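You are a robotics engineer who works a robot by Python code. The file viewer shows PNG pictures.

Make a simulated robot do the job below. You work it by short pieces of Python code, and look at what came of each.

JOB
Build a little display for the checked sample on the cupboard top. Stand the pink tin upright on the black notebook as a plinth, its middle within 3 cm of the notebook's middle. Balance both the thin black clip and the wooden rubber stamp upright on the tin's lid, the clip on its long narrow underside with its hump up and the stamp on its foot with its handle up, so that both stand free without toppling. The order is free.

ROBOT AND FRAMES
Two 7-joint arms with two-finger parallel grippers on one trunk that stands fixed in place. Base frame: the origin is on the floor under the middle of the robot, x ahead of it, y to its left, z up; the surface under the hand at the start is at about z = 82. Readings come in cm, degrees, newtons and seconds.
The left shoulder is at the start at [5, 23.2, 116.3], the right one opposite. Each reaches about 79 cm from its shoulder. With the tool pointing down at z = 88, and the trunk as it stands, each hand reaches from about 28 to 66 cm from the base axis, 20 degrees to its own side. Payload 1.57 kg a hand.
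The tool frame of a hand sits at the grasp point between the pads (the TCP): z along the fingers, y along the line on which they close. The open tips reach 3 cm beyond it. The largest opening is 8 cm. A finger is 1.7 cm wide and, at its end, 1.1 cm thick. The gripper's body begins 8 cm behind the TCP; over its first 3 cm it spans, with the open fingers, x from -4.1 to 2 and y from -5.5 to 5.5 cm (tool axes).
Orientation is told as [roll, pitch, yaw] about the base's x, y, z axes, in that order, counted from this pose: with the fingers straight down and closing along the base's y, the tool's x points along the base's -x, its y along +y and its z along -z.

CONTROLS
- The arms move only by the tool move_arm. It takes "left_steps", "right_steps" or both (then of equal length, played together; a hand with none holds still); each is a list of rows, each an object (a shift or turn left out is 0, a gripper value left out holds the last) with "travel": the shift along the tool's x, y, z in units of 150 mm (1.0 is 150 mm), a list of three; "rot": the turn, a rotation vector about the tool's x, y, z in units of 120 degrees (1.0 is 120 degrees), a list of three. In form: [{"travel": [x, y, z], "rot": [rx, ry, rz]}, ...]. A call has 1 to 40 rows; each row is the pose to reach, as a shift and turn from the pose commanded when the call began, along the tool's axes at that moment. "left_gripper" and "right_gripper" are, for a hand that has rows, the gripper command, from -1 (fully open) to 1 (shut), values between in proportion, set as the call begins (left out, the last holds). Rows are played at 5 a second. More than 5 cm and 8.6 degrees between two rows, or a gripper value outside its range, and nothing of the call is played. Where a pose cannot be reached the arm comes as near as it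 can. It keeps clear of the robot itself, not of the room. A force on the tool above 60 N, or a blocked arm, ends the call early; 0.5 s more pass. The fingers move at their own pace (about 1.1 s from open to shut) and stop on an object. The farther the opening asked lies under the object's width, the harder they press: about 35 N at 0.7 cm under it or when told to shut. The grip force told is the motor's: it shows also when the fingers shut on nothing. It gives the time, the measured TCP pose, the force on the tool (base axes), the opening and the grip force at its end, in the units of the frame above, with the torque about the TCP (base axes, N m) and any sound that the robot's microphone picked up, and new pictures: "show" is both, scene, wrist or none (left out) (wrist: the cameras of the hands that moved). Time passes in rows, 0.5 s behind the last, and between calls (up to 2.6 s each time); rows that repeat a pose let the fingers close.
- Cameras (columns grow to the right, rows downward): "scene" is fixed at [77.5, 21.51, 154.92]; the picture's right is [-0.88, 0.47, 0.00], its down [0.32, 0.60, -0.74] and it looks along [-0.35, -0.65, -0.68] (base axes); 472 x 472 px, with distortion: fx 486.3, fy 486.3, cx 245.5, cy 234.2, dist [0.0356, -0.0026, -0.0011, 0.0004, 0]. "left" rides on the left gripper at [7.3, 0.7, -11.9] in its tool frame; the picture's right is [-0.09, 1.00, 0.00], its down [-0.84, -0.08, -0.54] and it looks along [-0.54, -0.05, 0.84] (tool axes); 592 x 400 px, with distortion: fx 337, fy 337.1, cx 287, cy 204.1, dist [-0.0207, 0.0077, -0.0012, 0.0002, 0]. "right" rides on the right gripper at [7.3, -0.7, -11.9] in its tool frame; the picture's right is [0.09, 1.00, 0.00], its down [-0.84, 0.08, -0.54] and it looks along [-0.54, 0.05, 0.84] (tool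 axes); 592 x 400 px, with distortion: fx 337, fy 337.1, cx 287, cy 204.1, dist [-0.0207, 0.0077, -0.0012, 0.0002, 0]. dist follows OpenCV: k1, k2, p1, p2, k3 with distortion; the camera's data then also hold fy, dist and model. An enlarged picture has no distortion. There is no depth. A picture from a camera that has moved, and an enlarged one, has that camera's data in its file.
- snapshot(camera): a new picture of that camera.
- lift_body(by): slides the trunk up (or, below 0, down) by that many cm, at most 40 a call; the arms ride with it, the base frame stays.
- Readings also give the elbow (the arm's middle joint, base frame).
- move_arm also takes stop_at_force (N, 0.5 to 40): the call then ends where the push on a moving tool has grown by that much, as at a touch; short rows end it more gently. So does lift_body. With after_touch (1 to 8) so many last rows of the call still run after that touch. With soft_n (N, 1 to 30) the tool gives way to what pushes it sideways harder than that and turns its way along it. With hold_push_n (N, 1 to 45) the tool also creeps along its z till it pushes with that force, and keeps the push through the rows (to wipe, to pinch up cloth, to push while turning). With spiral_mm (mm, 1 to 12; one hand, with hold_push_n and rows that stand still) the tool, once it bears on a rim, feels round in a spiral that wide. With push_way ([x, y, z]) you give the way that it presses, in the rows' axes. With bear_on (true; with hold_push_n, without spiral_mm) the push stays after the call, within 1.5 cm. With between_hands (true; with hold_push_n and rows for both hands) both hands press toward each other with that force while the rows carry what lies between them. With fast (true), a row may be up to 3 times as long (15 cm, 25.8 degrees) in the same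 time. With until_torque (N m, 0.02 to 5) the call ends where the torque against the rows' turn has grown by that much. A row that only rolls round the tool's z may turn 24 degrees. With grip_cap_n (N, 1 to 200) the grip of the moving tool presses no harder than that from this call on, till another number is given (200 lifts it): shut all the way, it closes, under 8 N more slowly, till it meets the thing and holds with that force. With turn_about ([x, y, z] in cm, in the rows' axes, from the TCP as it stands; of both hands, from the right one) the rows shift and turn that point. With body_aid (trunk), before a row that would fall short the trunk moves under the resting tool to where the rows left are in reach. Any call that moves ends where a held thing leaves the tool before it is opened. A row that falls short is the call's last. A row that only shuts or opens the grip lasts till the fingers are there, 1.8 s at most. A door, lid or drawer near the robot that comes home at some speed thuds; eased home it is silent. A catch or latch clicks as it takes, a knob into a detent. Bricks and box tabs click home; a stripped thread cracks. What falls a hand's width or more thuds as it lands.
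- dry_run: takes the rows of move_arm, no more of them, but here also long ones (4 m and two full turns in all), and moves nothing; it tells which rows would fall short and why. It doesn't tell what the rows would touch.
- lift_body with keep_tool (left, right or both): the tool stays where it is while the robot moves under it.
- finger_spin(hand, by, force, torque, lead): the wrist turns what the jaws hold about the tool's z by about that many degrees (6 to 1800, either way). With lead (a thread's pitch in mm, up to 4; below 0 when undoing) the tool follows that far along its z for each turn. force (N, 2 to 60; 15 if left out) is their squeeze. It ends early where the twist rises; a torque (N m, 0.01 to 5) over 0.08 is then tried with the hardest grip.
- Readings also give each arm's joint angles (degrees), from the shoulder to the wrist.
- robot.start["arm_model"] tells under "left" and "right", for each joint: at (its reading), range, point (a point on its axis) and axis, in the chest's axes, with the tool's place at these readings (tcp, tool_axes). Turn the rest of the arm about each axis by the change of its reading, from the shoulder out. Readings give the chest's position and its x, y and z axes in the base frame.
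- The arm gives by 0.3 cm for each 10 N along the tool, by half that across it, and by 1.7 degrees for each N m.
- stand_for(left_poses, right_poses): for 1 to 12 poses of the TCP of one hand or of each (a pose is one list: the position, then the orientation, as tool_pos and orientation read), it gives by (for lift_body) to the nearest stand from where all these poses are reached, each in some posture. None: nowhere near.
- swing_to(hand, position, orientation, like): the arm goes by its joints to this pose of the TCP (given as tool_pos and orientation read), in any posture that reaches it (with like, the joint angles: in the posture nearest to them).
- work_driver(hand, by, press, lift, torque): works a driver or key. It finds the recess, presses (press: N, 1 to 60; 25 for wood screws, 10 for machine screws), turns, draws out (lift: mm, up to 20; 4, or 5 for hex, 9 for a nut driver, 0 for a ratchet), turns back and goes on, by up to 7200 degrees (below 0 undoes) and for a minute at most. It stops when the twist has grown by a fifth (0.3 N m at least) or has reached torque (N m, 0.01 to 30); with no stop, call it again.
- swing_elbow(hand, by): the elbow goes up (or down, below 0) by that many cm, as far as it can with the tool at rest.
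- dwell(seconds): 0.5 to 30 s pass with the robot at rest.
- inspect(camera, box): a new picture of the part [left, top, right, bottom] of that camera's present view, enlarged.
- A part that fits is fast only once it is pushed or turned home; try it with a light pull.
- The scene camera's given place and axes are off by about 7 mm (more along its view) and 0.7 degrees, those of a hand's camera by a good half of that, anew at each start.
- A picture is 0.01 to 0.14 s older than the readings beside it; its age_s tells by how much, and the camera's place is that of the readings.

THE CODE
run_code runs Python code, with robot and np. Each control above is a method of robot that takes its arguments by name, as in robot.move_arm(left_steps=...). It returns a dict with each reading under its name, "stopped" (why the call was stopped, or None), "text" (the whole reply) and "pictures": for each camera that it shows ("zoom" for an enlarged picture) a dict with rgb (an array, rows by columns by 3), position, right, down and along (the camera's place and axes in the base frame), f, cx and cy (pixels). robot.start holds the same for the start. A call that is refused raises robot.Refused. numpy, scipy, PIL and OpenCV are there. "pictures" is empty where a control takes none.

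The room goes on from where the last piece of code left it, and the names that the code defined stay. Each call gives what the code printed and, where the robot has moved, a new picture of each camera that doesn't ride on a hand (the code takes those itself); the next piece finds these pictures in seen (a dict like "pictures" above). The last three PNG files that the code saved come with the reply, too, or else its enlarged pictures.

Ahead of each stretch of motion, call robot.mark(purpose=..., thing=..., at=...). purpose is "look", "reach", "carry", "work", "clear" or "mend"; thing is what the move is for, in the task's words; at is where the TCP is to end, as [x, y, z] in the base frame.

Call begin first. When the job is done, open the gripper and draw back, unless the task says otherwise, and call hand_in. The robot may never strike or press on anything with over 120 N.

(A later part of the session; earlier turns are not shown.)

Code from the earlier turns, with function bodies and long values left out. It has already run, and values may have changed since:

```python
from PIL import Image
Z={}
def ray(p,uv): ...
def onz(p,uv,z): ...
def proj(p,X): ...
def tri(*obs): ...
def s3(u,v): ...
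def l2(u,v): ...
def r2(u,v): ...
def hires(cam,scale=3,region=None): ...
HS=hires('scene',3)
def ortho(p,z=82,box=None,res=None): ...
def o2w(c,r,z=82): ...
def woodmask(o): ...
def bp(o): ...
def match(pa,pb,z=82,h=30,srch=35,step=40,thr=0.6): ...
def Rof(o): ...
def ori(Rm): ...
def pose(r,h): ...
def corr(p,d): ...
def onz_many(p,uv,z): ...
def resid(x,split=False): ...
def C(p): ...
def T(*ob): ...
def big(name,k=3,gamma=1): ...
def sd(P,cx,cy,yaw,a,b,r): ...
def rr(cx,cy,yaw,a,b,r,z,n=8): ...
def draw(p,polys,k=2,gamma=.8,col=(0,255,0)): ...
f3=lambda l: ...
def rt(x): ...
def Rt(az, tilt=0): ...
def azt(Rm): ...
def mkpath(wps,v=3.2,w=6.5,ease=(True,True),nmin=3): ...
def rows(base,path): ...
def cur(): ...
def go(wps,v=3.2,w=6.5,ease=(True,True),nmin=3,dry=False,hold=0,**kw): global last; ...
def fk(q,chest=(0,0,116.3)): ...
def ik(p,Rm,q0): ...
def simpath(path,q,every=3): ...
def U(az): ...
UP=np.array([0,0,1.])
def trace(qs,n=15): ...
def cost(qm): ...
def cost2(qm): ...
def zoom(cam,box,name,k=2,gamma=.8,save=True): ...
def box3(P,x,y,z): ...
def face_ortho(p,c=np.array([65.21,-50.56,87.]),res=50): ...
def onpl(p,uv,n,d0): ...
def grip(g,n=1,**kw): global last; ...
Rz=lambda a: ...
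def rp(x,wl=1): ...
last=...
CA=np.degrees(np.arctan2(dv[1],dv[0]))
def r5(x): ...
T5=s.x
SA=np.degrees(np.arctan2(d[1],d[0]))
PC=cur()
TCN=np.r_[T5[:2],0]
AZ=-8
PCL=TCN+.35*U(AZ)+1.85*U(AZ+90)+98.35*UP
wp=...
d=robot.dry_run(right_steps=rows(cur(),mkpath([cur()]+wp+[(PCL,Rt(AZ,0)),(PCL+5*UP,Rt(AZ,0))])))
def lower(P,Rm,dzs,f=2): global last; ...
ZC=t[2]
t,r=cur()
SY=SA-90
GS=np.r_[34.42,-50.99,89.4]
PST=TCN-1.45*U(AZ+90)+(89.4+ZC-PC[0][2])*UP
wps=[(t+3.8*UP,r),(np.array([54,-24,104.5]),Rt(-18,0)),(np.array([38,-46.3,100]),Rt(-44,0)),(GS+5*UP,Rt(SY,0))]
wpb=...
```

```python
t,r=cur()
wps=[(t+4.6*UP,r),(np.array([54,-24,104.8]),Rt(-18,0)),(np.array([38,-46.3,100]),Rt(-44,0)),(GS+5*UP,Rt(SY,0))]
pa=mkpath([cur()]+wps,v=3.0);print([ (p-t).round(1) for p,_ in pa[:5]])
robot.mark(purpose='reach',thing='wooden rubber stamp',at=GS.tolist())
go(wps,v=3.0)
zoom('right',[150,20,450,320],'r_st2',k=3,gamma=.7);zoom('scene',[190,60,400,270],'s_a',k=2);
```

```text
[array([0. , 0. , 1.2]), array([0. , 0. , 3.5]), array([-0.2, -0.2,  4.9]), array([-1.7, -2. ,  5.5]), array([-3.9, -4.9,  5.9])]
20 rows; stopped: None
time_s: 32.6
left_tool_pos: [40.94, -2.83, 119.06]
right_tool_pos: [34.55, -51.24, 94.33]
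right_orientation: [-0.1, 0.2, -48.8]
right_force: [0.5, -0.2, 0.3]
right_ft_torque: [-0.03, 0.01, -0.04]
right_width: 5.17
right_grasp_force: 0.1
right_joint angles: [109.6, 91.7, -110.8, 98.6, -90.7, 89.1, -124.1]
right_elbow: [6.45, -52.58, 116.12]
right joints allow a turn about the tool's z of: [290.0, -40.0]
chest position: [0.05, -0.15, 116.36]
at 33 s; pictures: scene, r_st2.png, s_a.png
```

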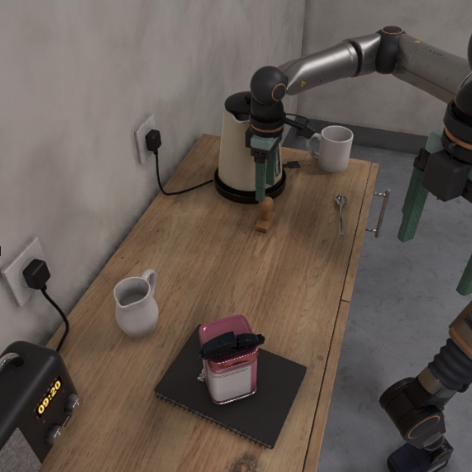

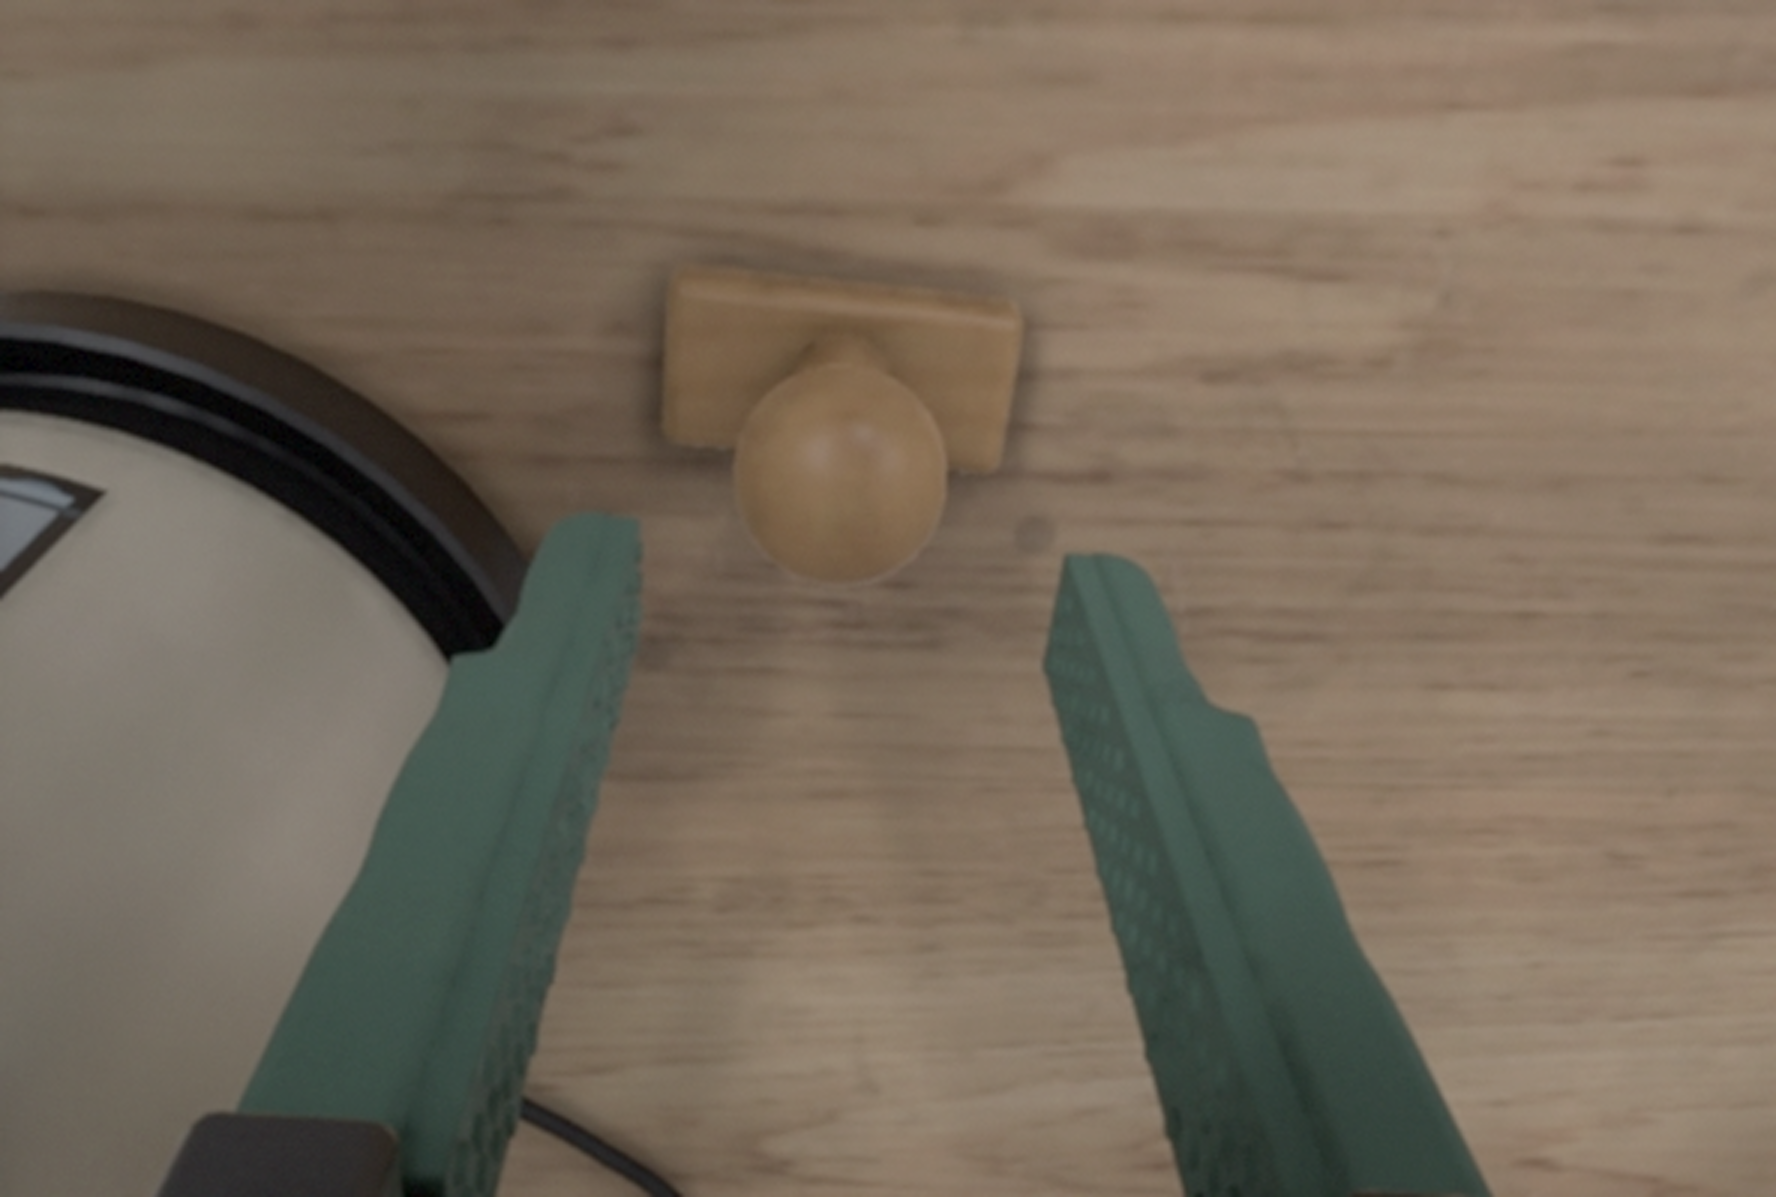

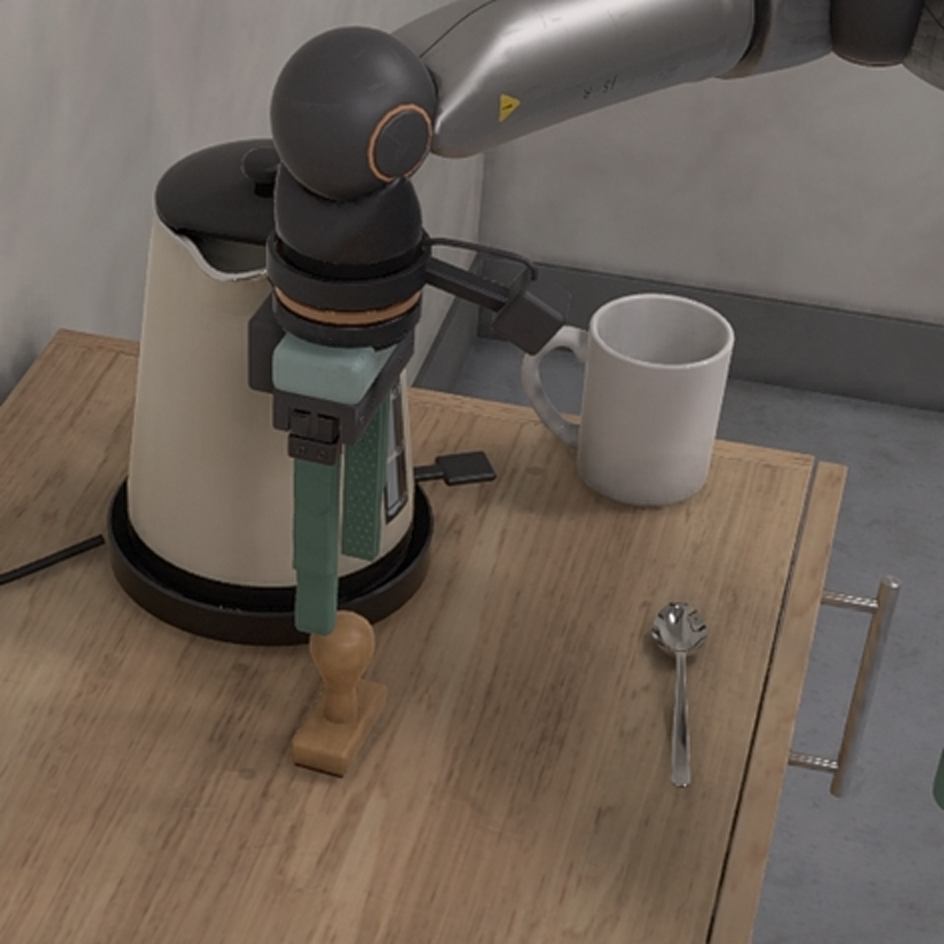

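```python
p=C(Z['r_st2'])
b2=onz(p,f3([(840,478)])[0],88.1);print(b2,T(('r_st2',f3([(840,478)])[0]),('s_stamp',(242,168))))
F=np.array([onz(p,uv,83.55) for uv in f3([(671,285),(1022,316),(1000,474),(661,442)])]);print(F.mean(0),np.linalg.norm(F-np.roll(F,1,0),axis=1));d=F[1]-F[0]+F[2]-F[3];SA2=np.degrees(np.arctan2(d[1],d[0]));print(SA2)
new=(b2[:2]+F.mean(0)[:2])/2
if np.linalg.norm(new-GS[:2])<.4 and abs(SA2-SA)<3:
    GS=np.r_[new,89.4];SY=(SA+SA2)/2-90
    robot.mark(purpose='reach',thing='wooden rubber stamp',at=GS.tolist())
    go([(GS,Rt(SY,0))],v=1.6)
    e=Rz(SY).T@(cur()[0]-GS);print('err',e)
    if np.abs(e[:2]).max()<.25 and last['stopped'] is None: grip(1,grip_cap_n=18)
    PS=cur()
    zoom('right',[150,20,450,320],'r_st3',k=2,gamma=.7);zoom('scene',[215,155,315,255],'s_a',k=2);
```

```text
[ 34.52 -50.95  88.1 ] (array([ 34.46, -50.89,  88.2 ]), array([0.04, 0.04]))
[ 34.55 -50.96  83.55] [2.8  6.03 2.88 6.21]
40.98338434748767
6 rows; stopped: None
time_s: 34.2
left_tool_pos: [40.95, -2.83, 119.06]
right_tool_pos: [34.77, -50.79, 89.41]
right_orientation: [-0.2, -0.3, -49.3]
right_force: [-0.1, 0.1, 0.1]
right_ft_torque: [0.0, 0.03, 0.03]
right_width: 5.17
right_grasp_force: 0.0
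right_joint angles: [103.5, 90.7, -114.5, 98.6, -92.1, 79.0, -122.5]
right_elbow: [6.54, -52.59, 115.97]
right joints allow a turn about the tool's z of: [290.0, -50.0]
chest position: [0.05, -0.15, 116.36]
err [0.03 0.29 0.01]
at 34 s; pictures: scene, r_st3.png, s_a.png
```

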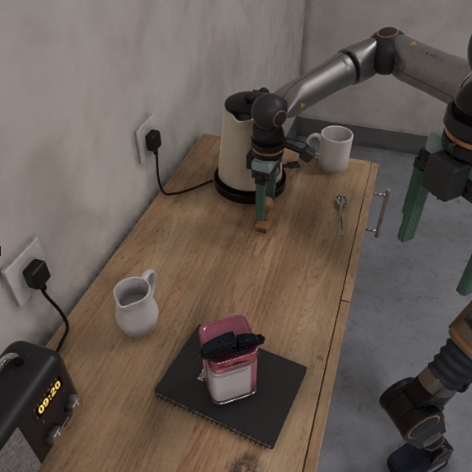

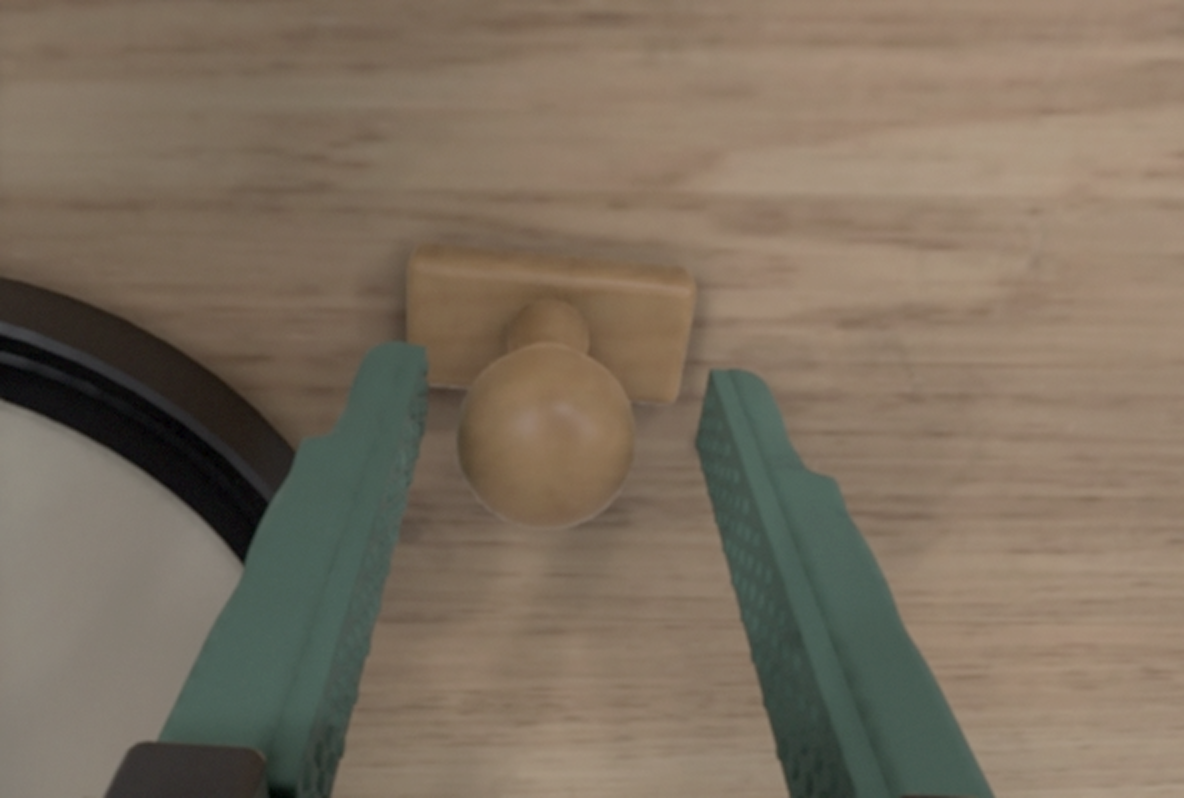

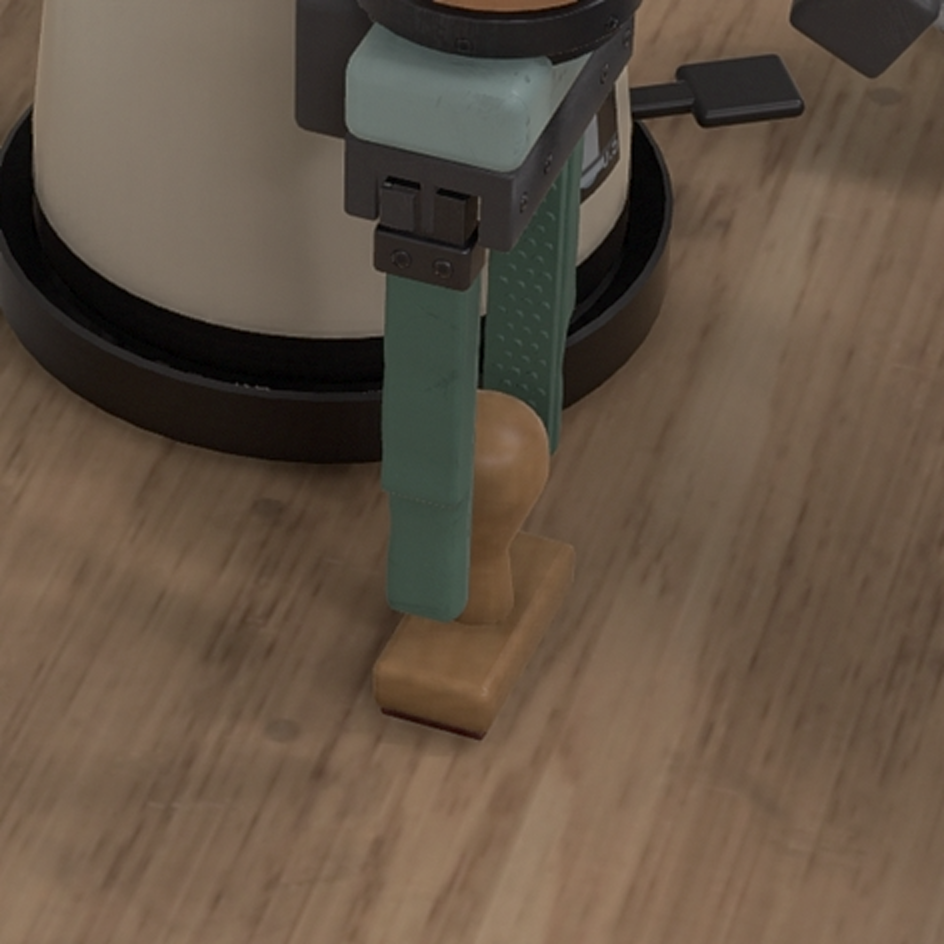

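```python
t,r=cur();b=onz(C(Z['r_st3']),(546/2,436/2),88.15);e=r.T@(b-t);print(e)
last=robot.move_arm(right_steps=[dict(travel=[0,e[1]/15,0],rot=[0,0,0])],right_gripper=-0.05)
t,r=cur();e=r.T@(b-t);print(e,last['right_width'])
if abs(e[1])<.17: grip(1,grip_cap_n=18)
PS=cur()
zoom('right',[150,20,450,320],'r_st4',k=2,gamma=.7);zoom('scene',[215,155,315,255],'s_a',k=2);
```

```text
[ 0.12 -0.42  1.26]
[-0.04  0.13  1.43] 4.23
stopped None
time_s: 36.1
right_tool_pos: [34.26, -51.05, 89.57]
right_orientation: [-0.2, -0.3, -49.3]
right_force: [0.1, 0.7, 0.0]
right_mean force: [-0.12, 0.03, -0.03]
right_ft_torque: [0.0, -0.02, 0.0]
right_width: 3.01
right_grasp_force: 17.1
right_joint angles: [103.5, 91.5, -114.2, 98.9, -92.3, 79.4, -122.9]
right_elbow: [6.32, -52.69, 115.61]
right joints allow a turn about the tool's z of: [290.0, -50.0]
at 36 s; pictures: scene, r_st4.png, s_a.png
```

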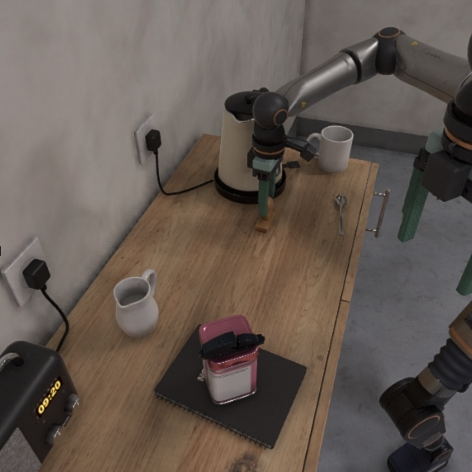

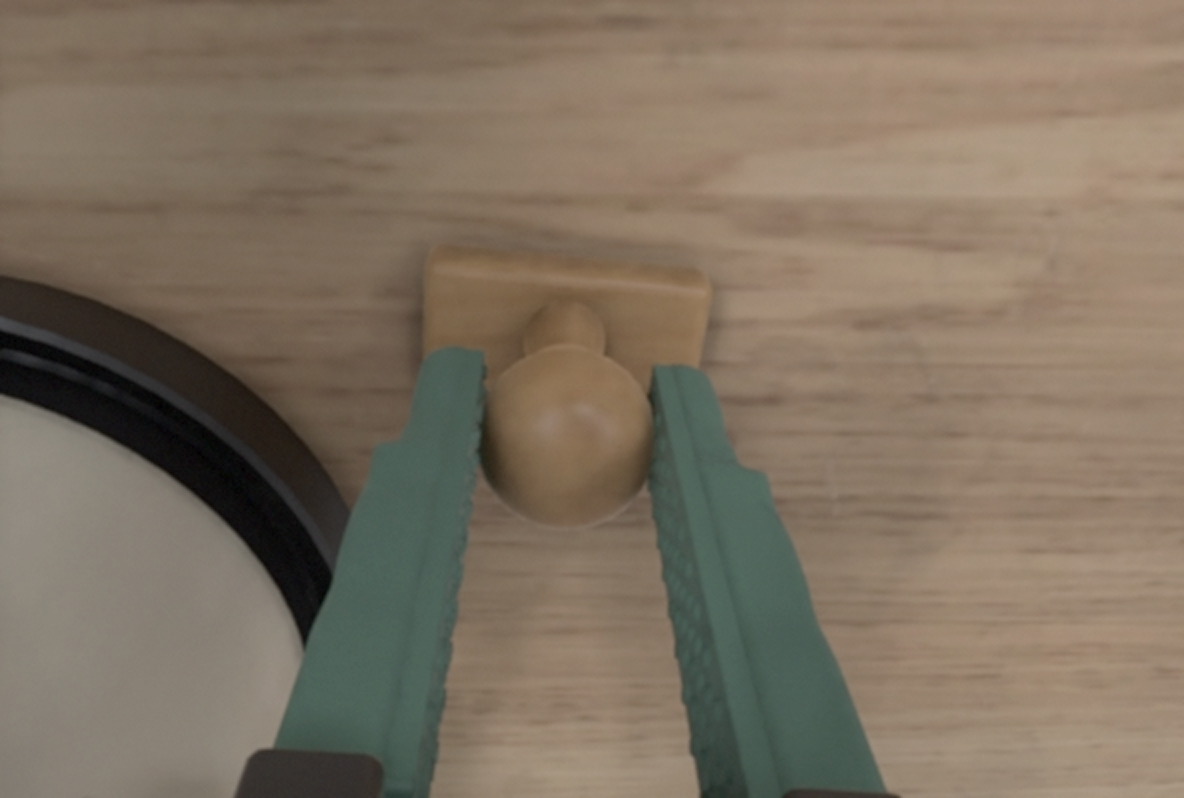

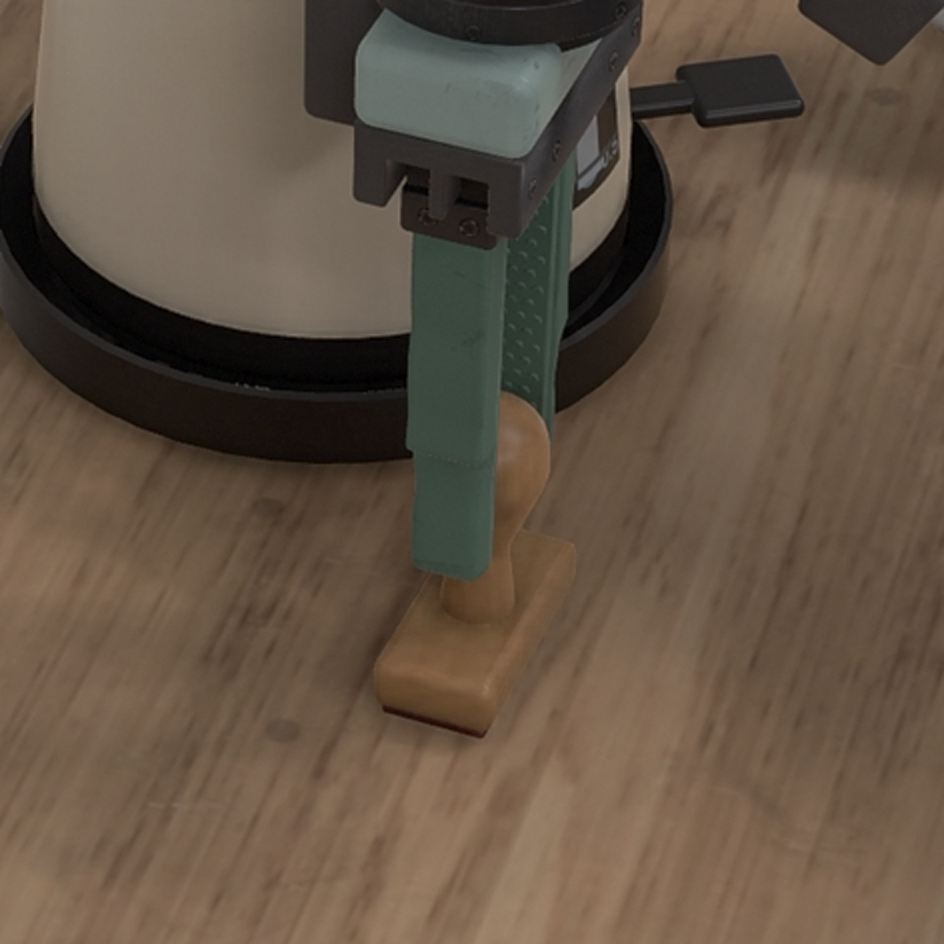

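```python
t,r=cur()
PST=TCN-1.42*U(AZ+90)+(t[2]+ZC-PC[0][2])*UP;RS=Rt(AZ-90,0)
wp=[(t+4*UP+[.2,.3,0],Rt(SY,0)),(np.array([42,-41,102.]),Rt(-65,0)),(np.array([55,-25,106.]),Rt(-92,0)),(PST+1.6*UP-.2*U(AZ+90),RS)]
d=robot.dry_run(right_steps=rows(cur(),mkpath([cur()]+wp+[(PST,RS),(PST+6*UP,RS)])));print(d['text'])
if 'every row' in d['text']:
    robot.mark(purpose='carry',thing='wooden rubber stamp',at=PST.tolist())
    go(wp,v=2.6);print(PST)
    zoom('right',[150,20,450,320],'r_st5',k=2,gamma=.7);zoom('scene',[160,250,300,390],'s_a',k=2,gamma=.7)
```

```text
every row is in reach
21 rows; stopped: None
time_s: 40.7
left_tool_pos: [40.95, -2.83, 119.06]
right_tool_pos: [59.25, -20.06, 104.3]
right_orientation: [0.0, -0.1, -98.0]
right_force: [0.6, 0.1, -1.4]
right_ft_torque: [0.07, 0.0, 0.0]
right_width: 3.0
right_grasp_force: 16.8
right_joint angles: [105.4, 18.1, -106.2, 45.1, -71.8, 92.4, -56.7]
right_elbow: [32.69, -30.5, 123.36]
right joints allow a turn about the tool's z of: [230.0, -110.0]
chest position: [0.05, -0.15, 116.41]
[ 59.13 -19.68 102.68]
at 41 s; pictures: scene, r_st5.png, s_a.png
```

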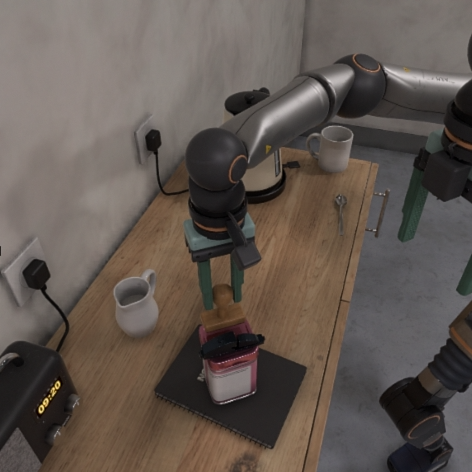

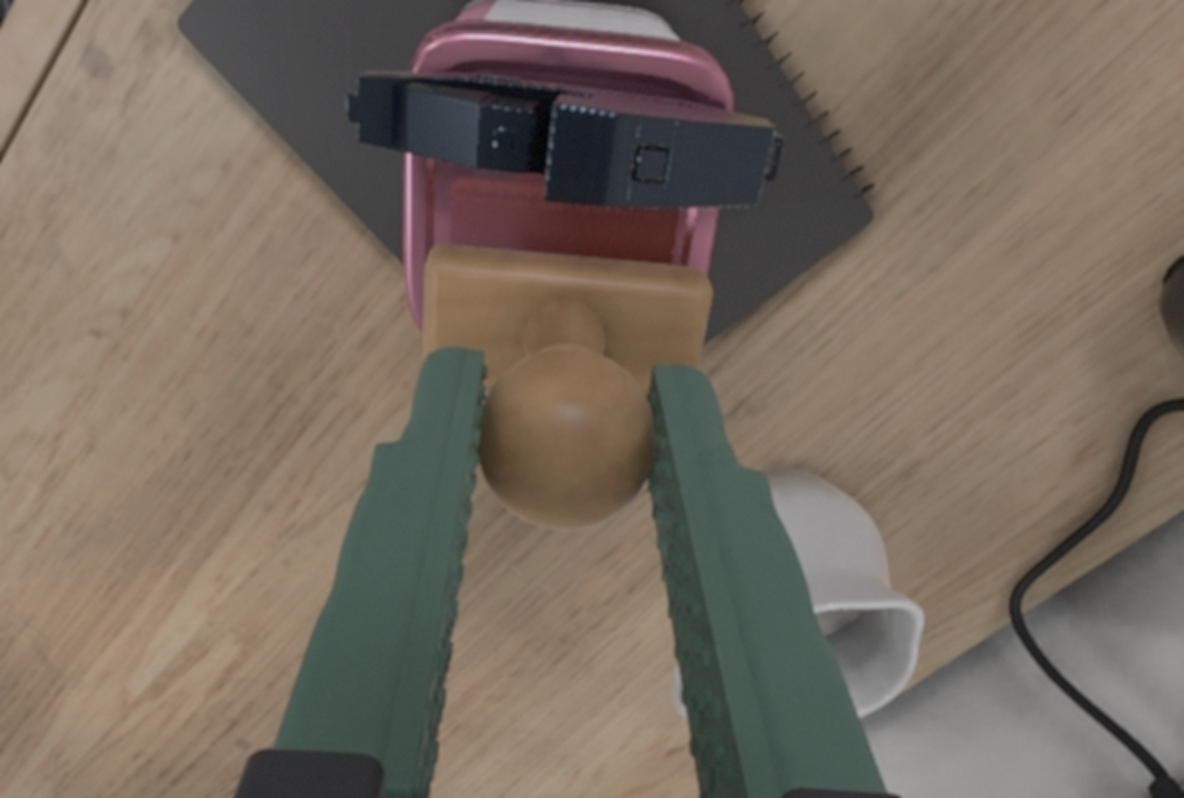

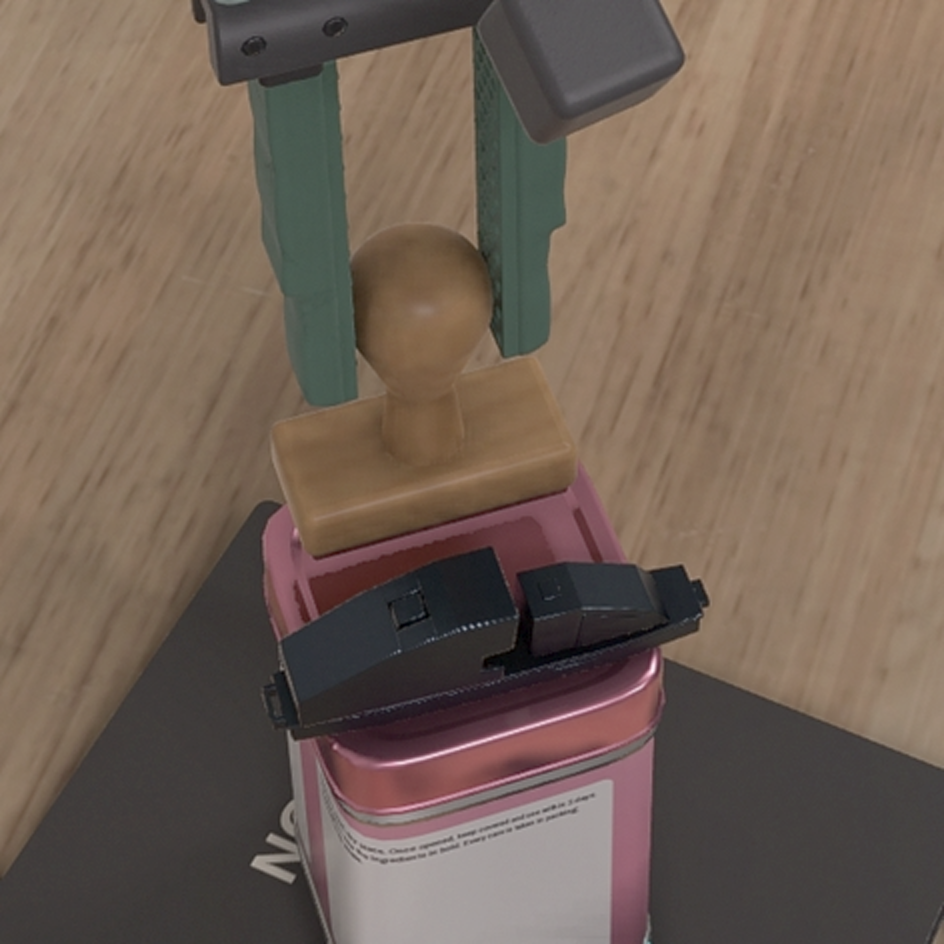

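```python
h=lambda uv:((uv[0]-.5)/2,(uv[1]-.5)/2)
for n,a,b in [('btn',(651,164),(408,607)),('footL',(431,262),(573,448)),('footR',(707,287),(303,516))]:
    X,e=T(('r_st5',h(a)),('s_a',h(b)));print(n,Rz(AZ).T@(X-TCN),e)
lower(PST,RS,[1.15,.7,.4,.2,.08,-.04,-.16,-.28,-.4,-.52,-.64])
print(Rz(AZ).T@(cur()[0]-TCN))
zoom('right',[150,20,450,320],'r_st6',k=2,gamma=.7);zoom('scene',[160,250,300,390],'s_a',k=2,gamma=.7);
```

```text
btn [ 1.69  1.93 97.71] [0.05 0.05]
footL [-2.7  -0.25 98.55] [0.07 0.07]
footR [ 3.2  -0.31 98.6 ] [0.04 0.04]
stopped stopped in row 10 (right hand): the force on the tool changed by as much as was asked; the commanded pose now lies on the row's line, as far along as the tool got
time_s: 43.2
right_tool_pos: [59.03, -19.5, 102.38]
right_orientation: [0.0, -0.1, -97.9]
right_force: [0.6, -0.1, 0.3]
right_ft_torque: [-0.04, 0.02, -0.01]
right_width: 3.0
right_grasp_force: 16.9
right_joint angles: [103.9, 18.8, -106.4, 47.7, -72.4, 90.2, -55.0]
right_elbow: [32.86, -31.14, 122.75]
right joints allow a turn about the tool's z of: [230.0, -110.0]
stopped in row 10 (right hand): the force on the tool changed by as much as was asked; the commanded pose now lies on the row's line, as far along as the tool got
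[ -0.12  -1.25 102.38]
at 43 s; pictures: scene, r_st6.png, s_a.png
```

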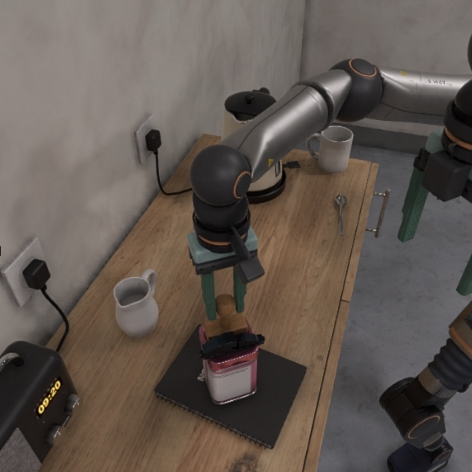

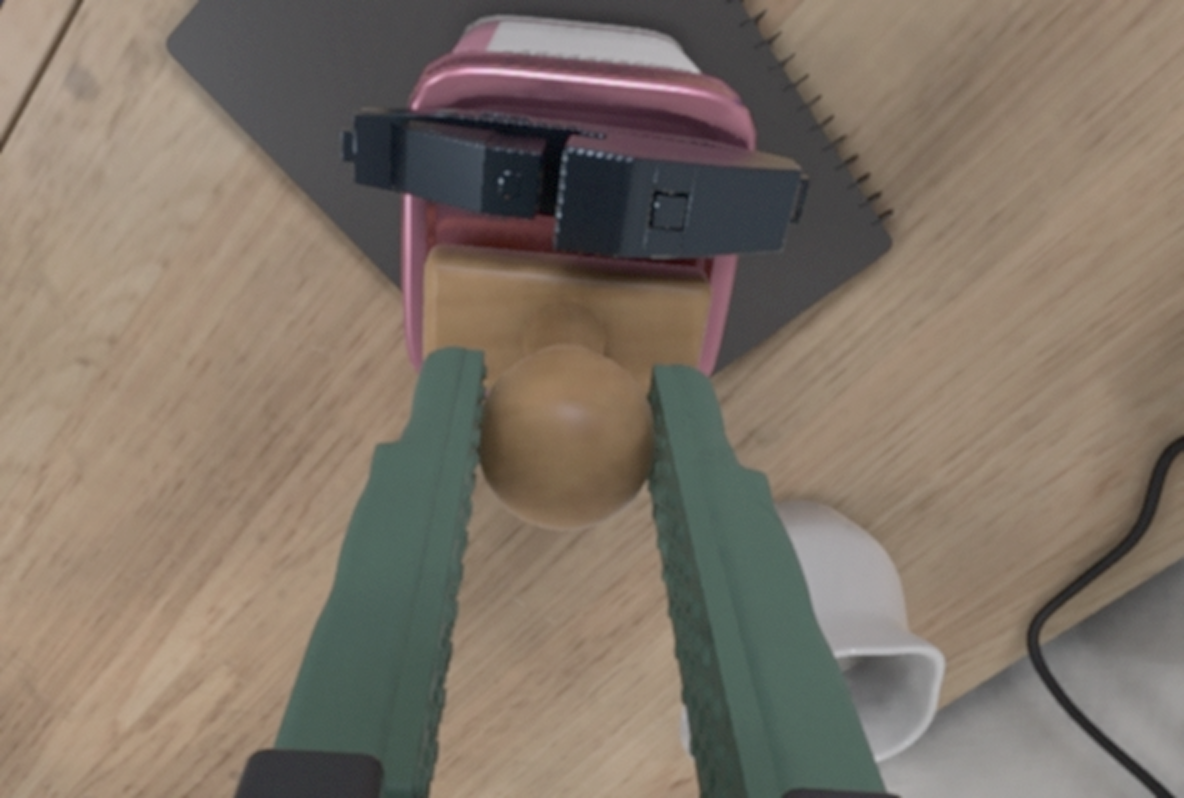

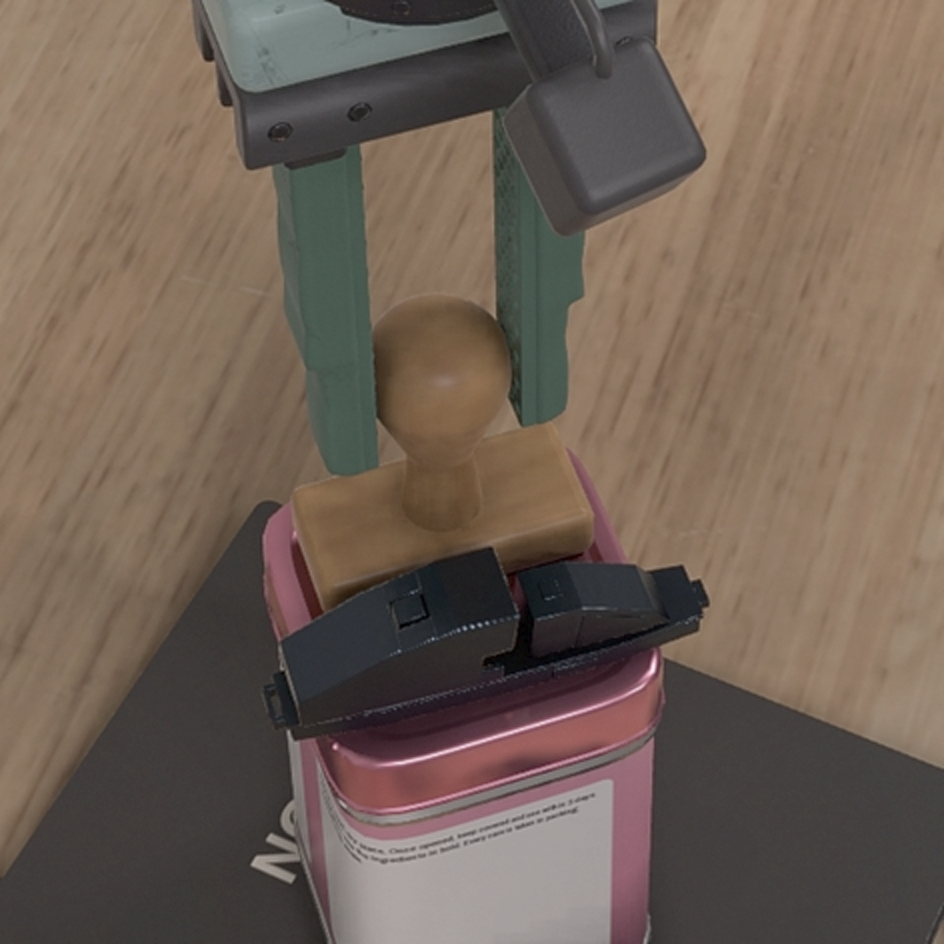

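```python
t,r=cur();END=np.array([48,-30,111.])
robot.mark(purpose='clear',thing='wooden rubber stamp',at=END.tolist())
grip(-1)
t,r=cur()
wp=[(t+5.5*UP,r),(t+[-3,-2.5,8],r),(END,Rt(-90,0))]
pa=go(wp,v=2.6,dry=True);print([(p-t).round(1) for p,_ in pa[:6]])
zoom('right',[150,20,450,320],'r_st7',k=2,gamma=.7);zoom('scene',[160,250,300,390],'s_a',k=2,gamma=.7);
```

```text
stopped None
time_s: 44.1
right_tool_pos: [59.03, -19.5, 102.38]
right_orientation: [0.1, 0.1, -98.4]
right_force: [0.2, 0.9, 0.0]
right_mean force: [0.04, -0.12, -0.2]
right_ft_torque: [0.01, -0.01, -0.03]
right_width: 7.99
right_grasp_force: 0.1
right_joint angles: [103.9, 18.8, -106.4, 47.7, -72.4, 90.2, -54.5]
right_elbow: [32.86, -31.14, 122.75]
right joints allow a turn about the tool's z of: [230.0, -110.0]
11 every row is in reach
[array([0., 0., 1.]), array([0. , 0. , 2.9]), array([0. , 0. , 5.2]), array([-0.9, -0.8,  6.9]), array([-3. , -2.5,  8. ]), array([-4.7, -4.1,  8.2])]
at 44 s; pictures: scene, r_st7.png, s_a.png
```

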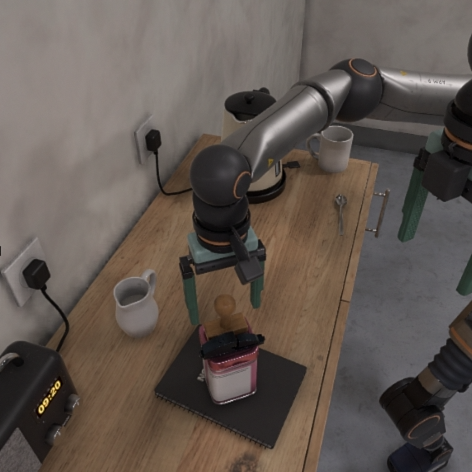

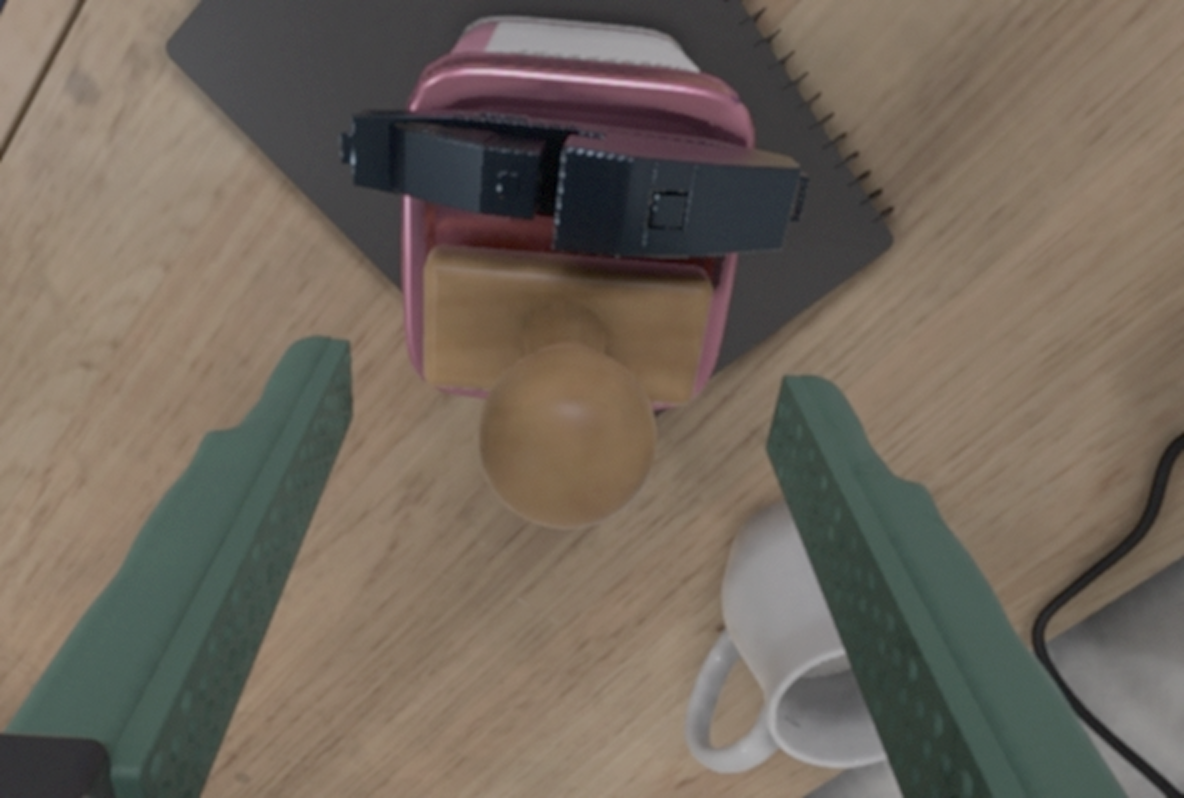

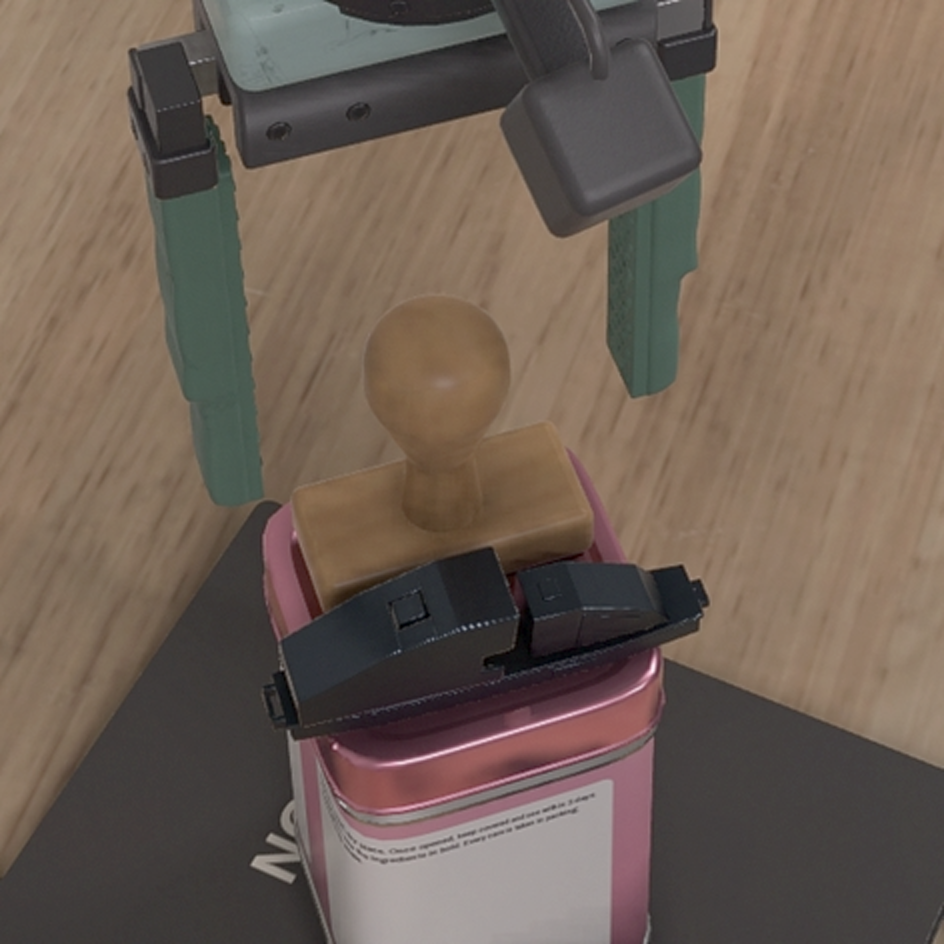

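```python
go(wp,v=2.6)
HS2=hires('scene',3)
zoom('scene',[160,275,300,415],'s_a',k=2,gamma=.7);zoom('left',[110,150,230,300],'l_a',k=2,gamma=.7)
Image.fromarray(((HS['rgb'].astype(int)+HS2['rgb'])//2).astype(np.uint8)).save('blend.png')
```

```text
11 rows; stopped: None
time_s: 46.8
left_tool_pos: [40.95, -2.82, 119.06]
right_tool_pos: [48.1, -30.25, 110.91]
right_orientation: [-0.2, 0.3, -89.5]
right_force: [0.3, -0.1, 0.1]
right_ft_torque: [0.02, 0.01, 0.04]
right_width: 7.99
right_grasp_force: 0.1
right_joint angles: [118.4, 48.1, -103.0, 81.5, -72.3, 101.1, -57.4]
right_elbow: [23.85, -43.93, 125.89]
right joints allow a turn about the tool's z of: [240.0, -110.0]
chest position: [0.06, -0.14, 116.41]
at 47 s; pictures: scene, s_a.png, l_a.png, blend.png
```

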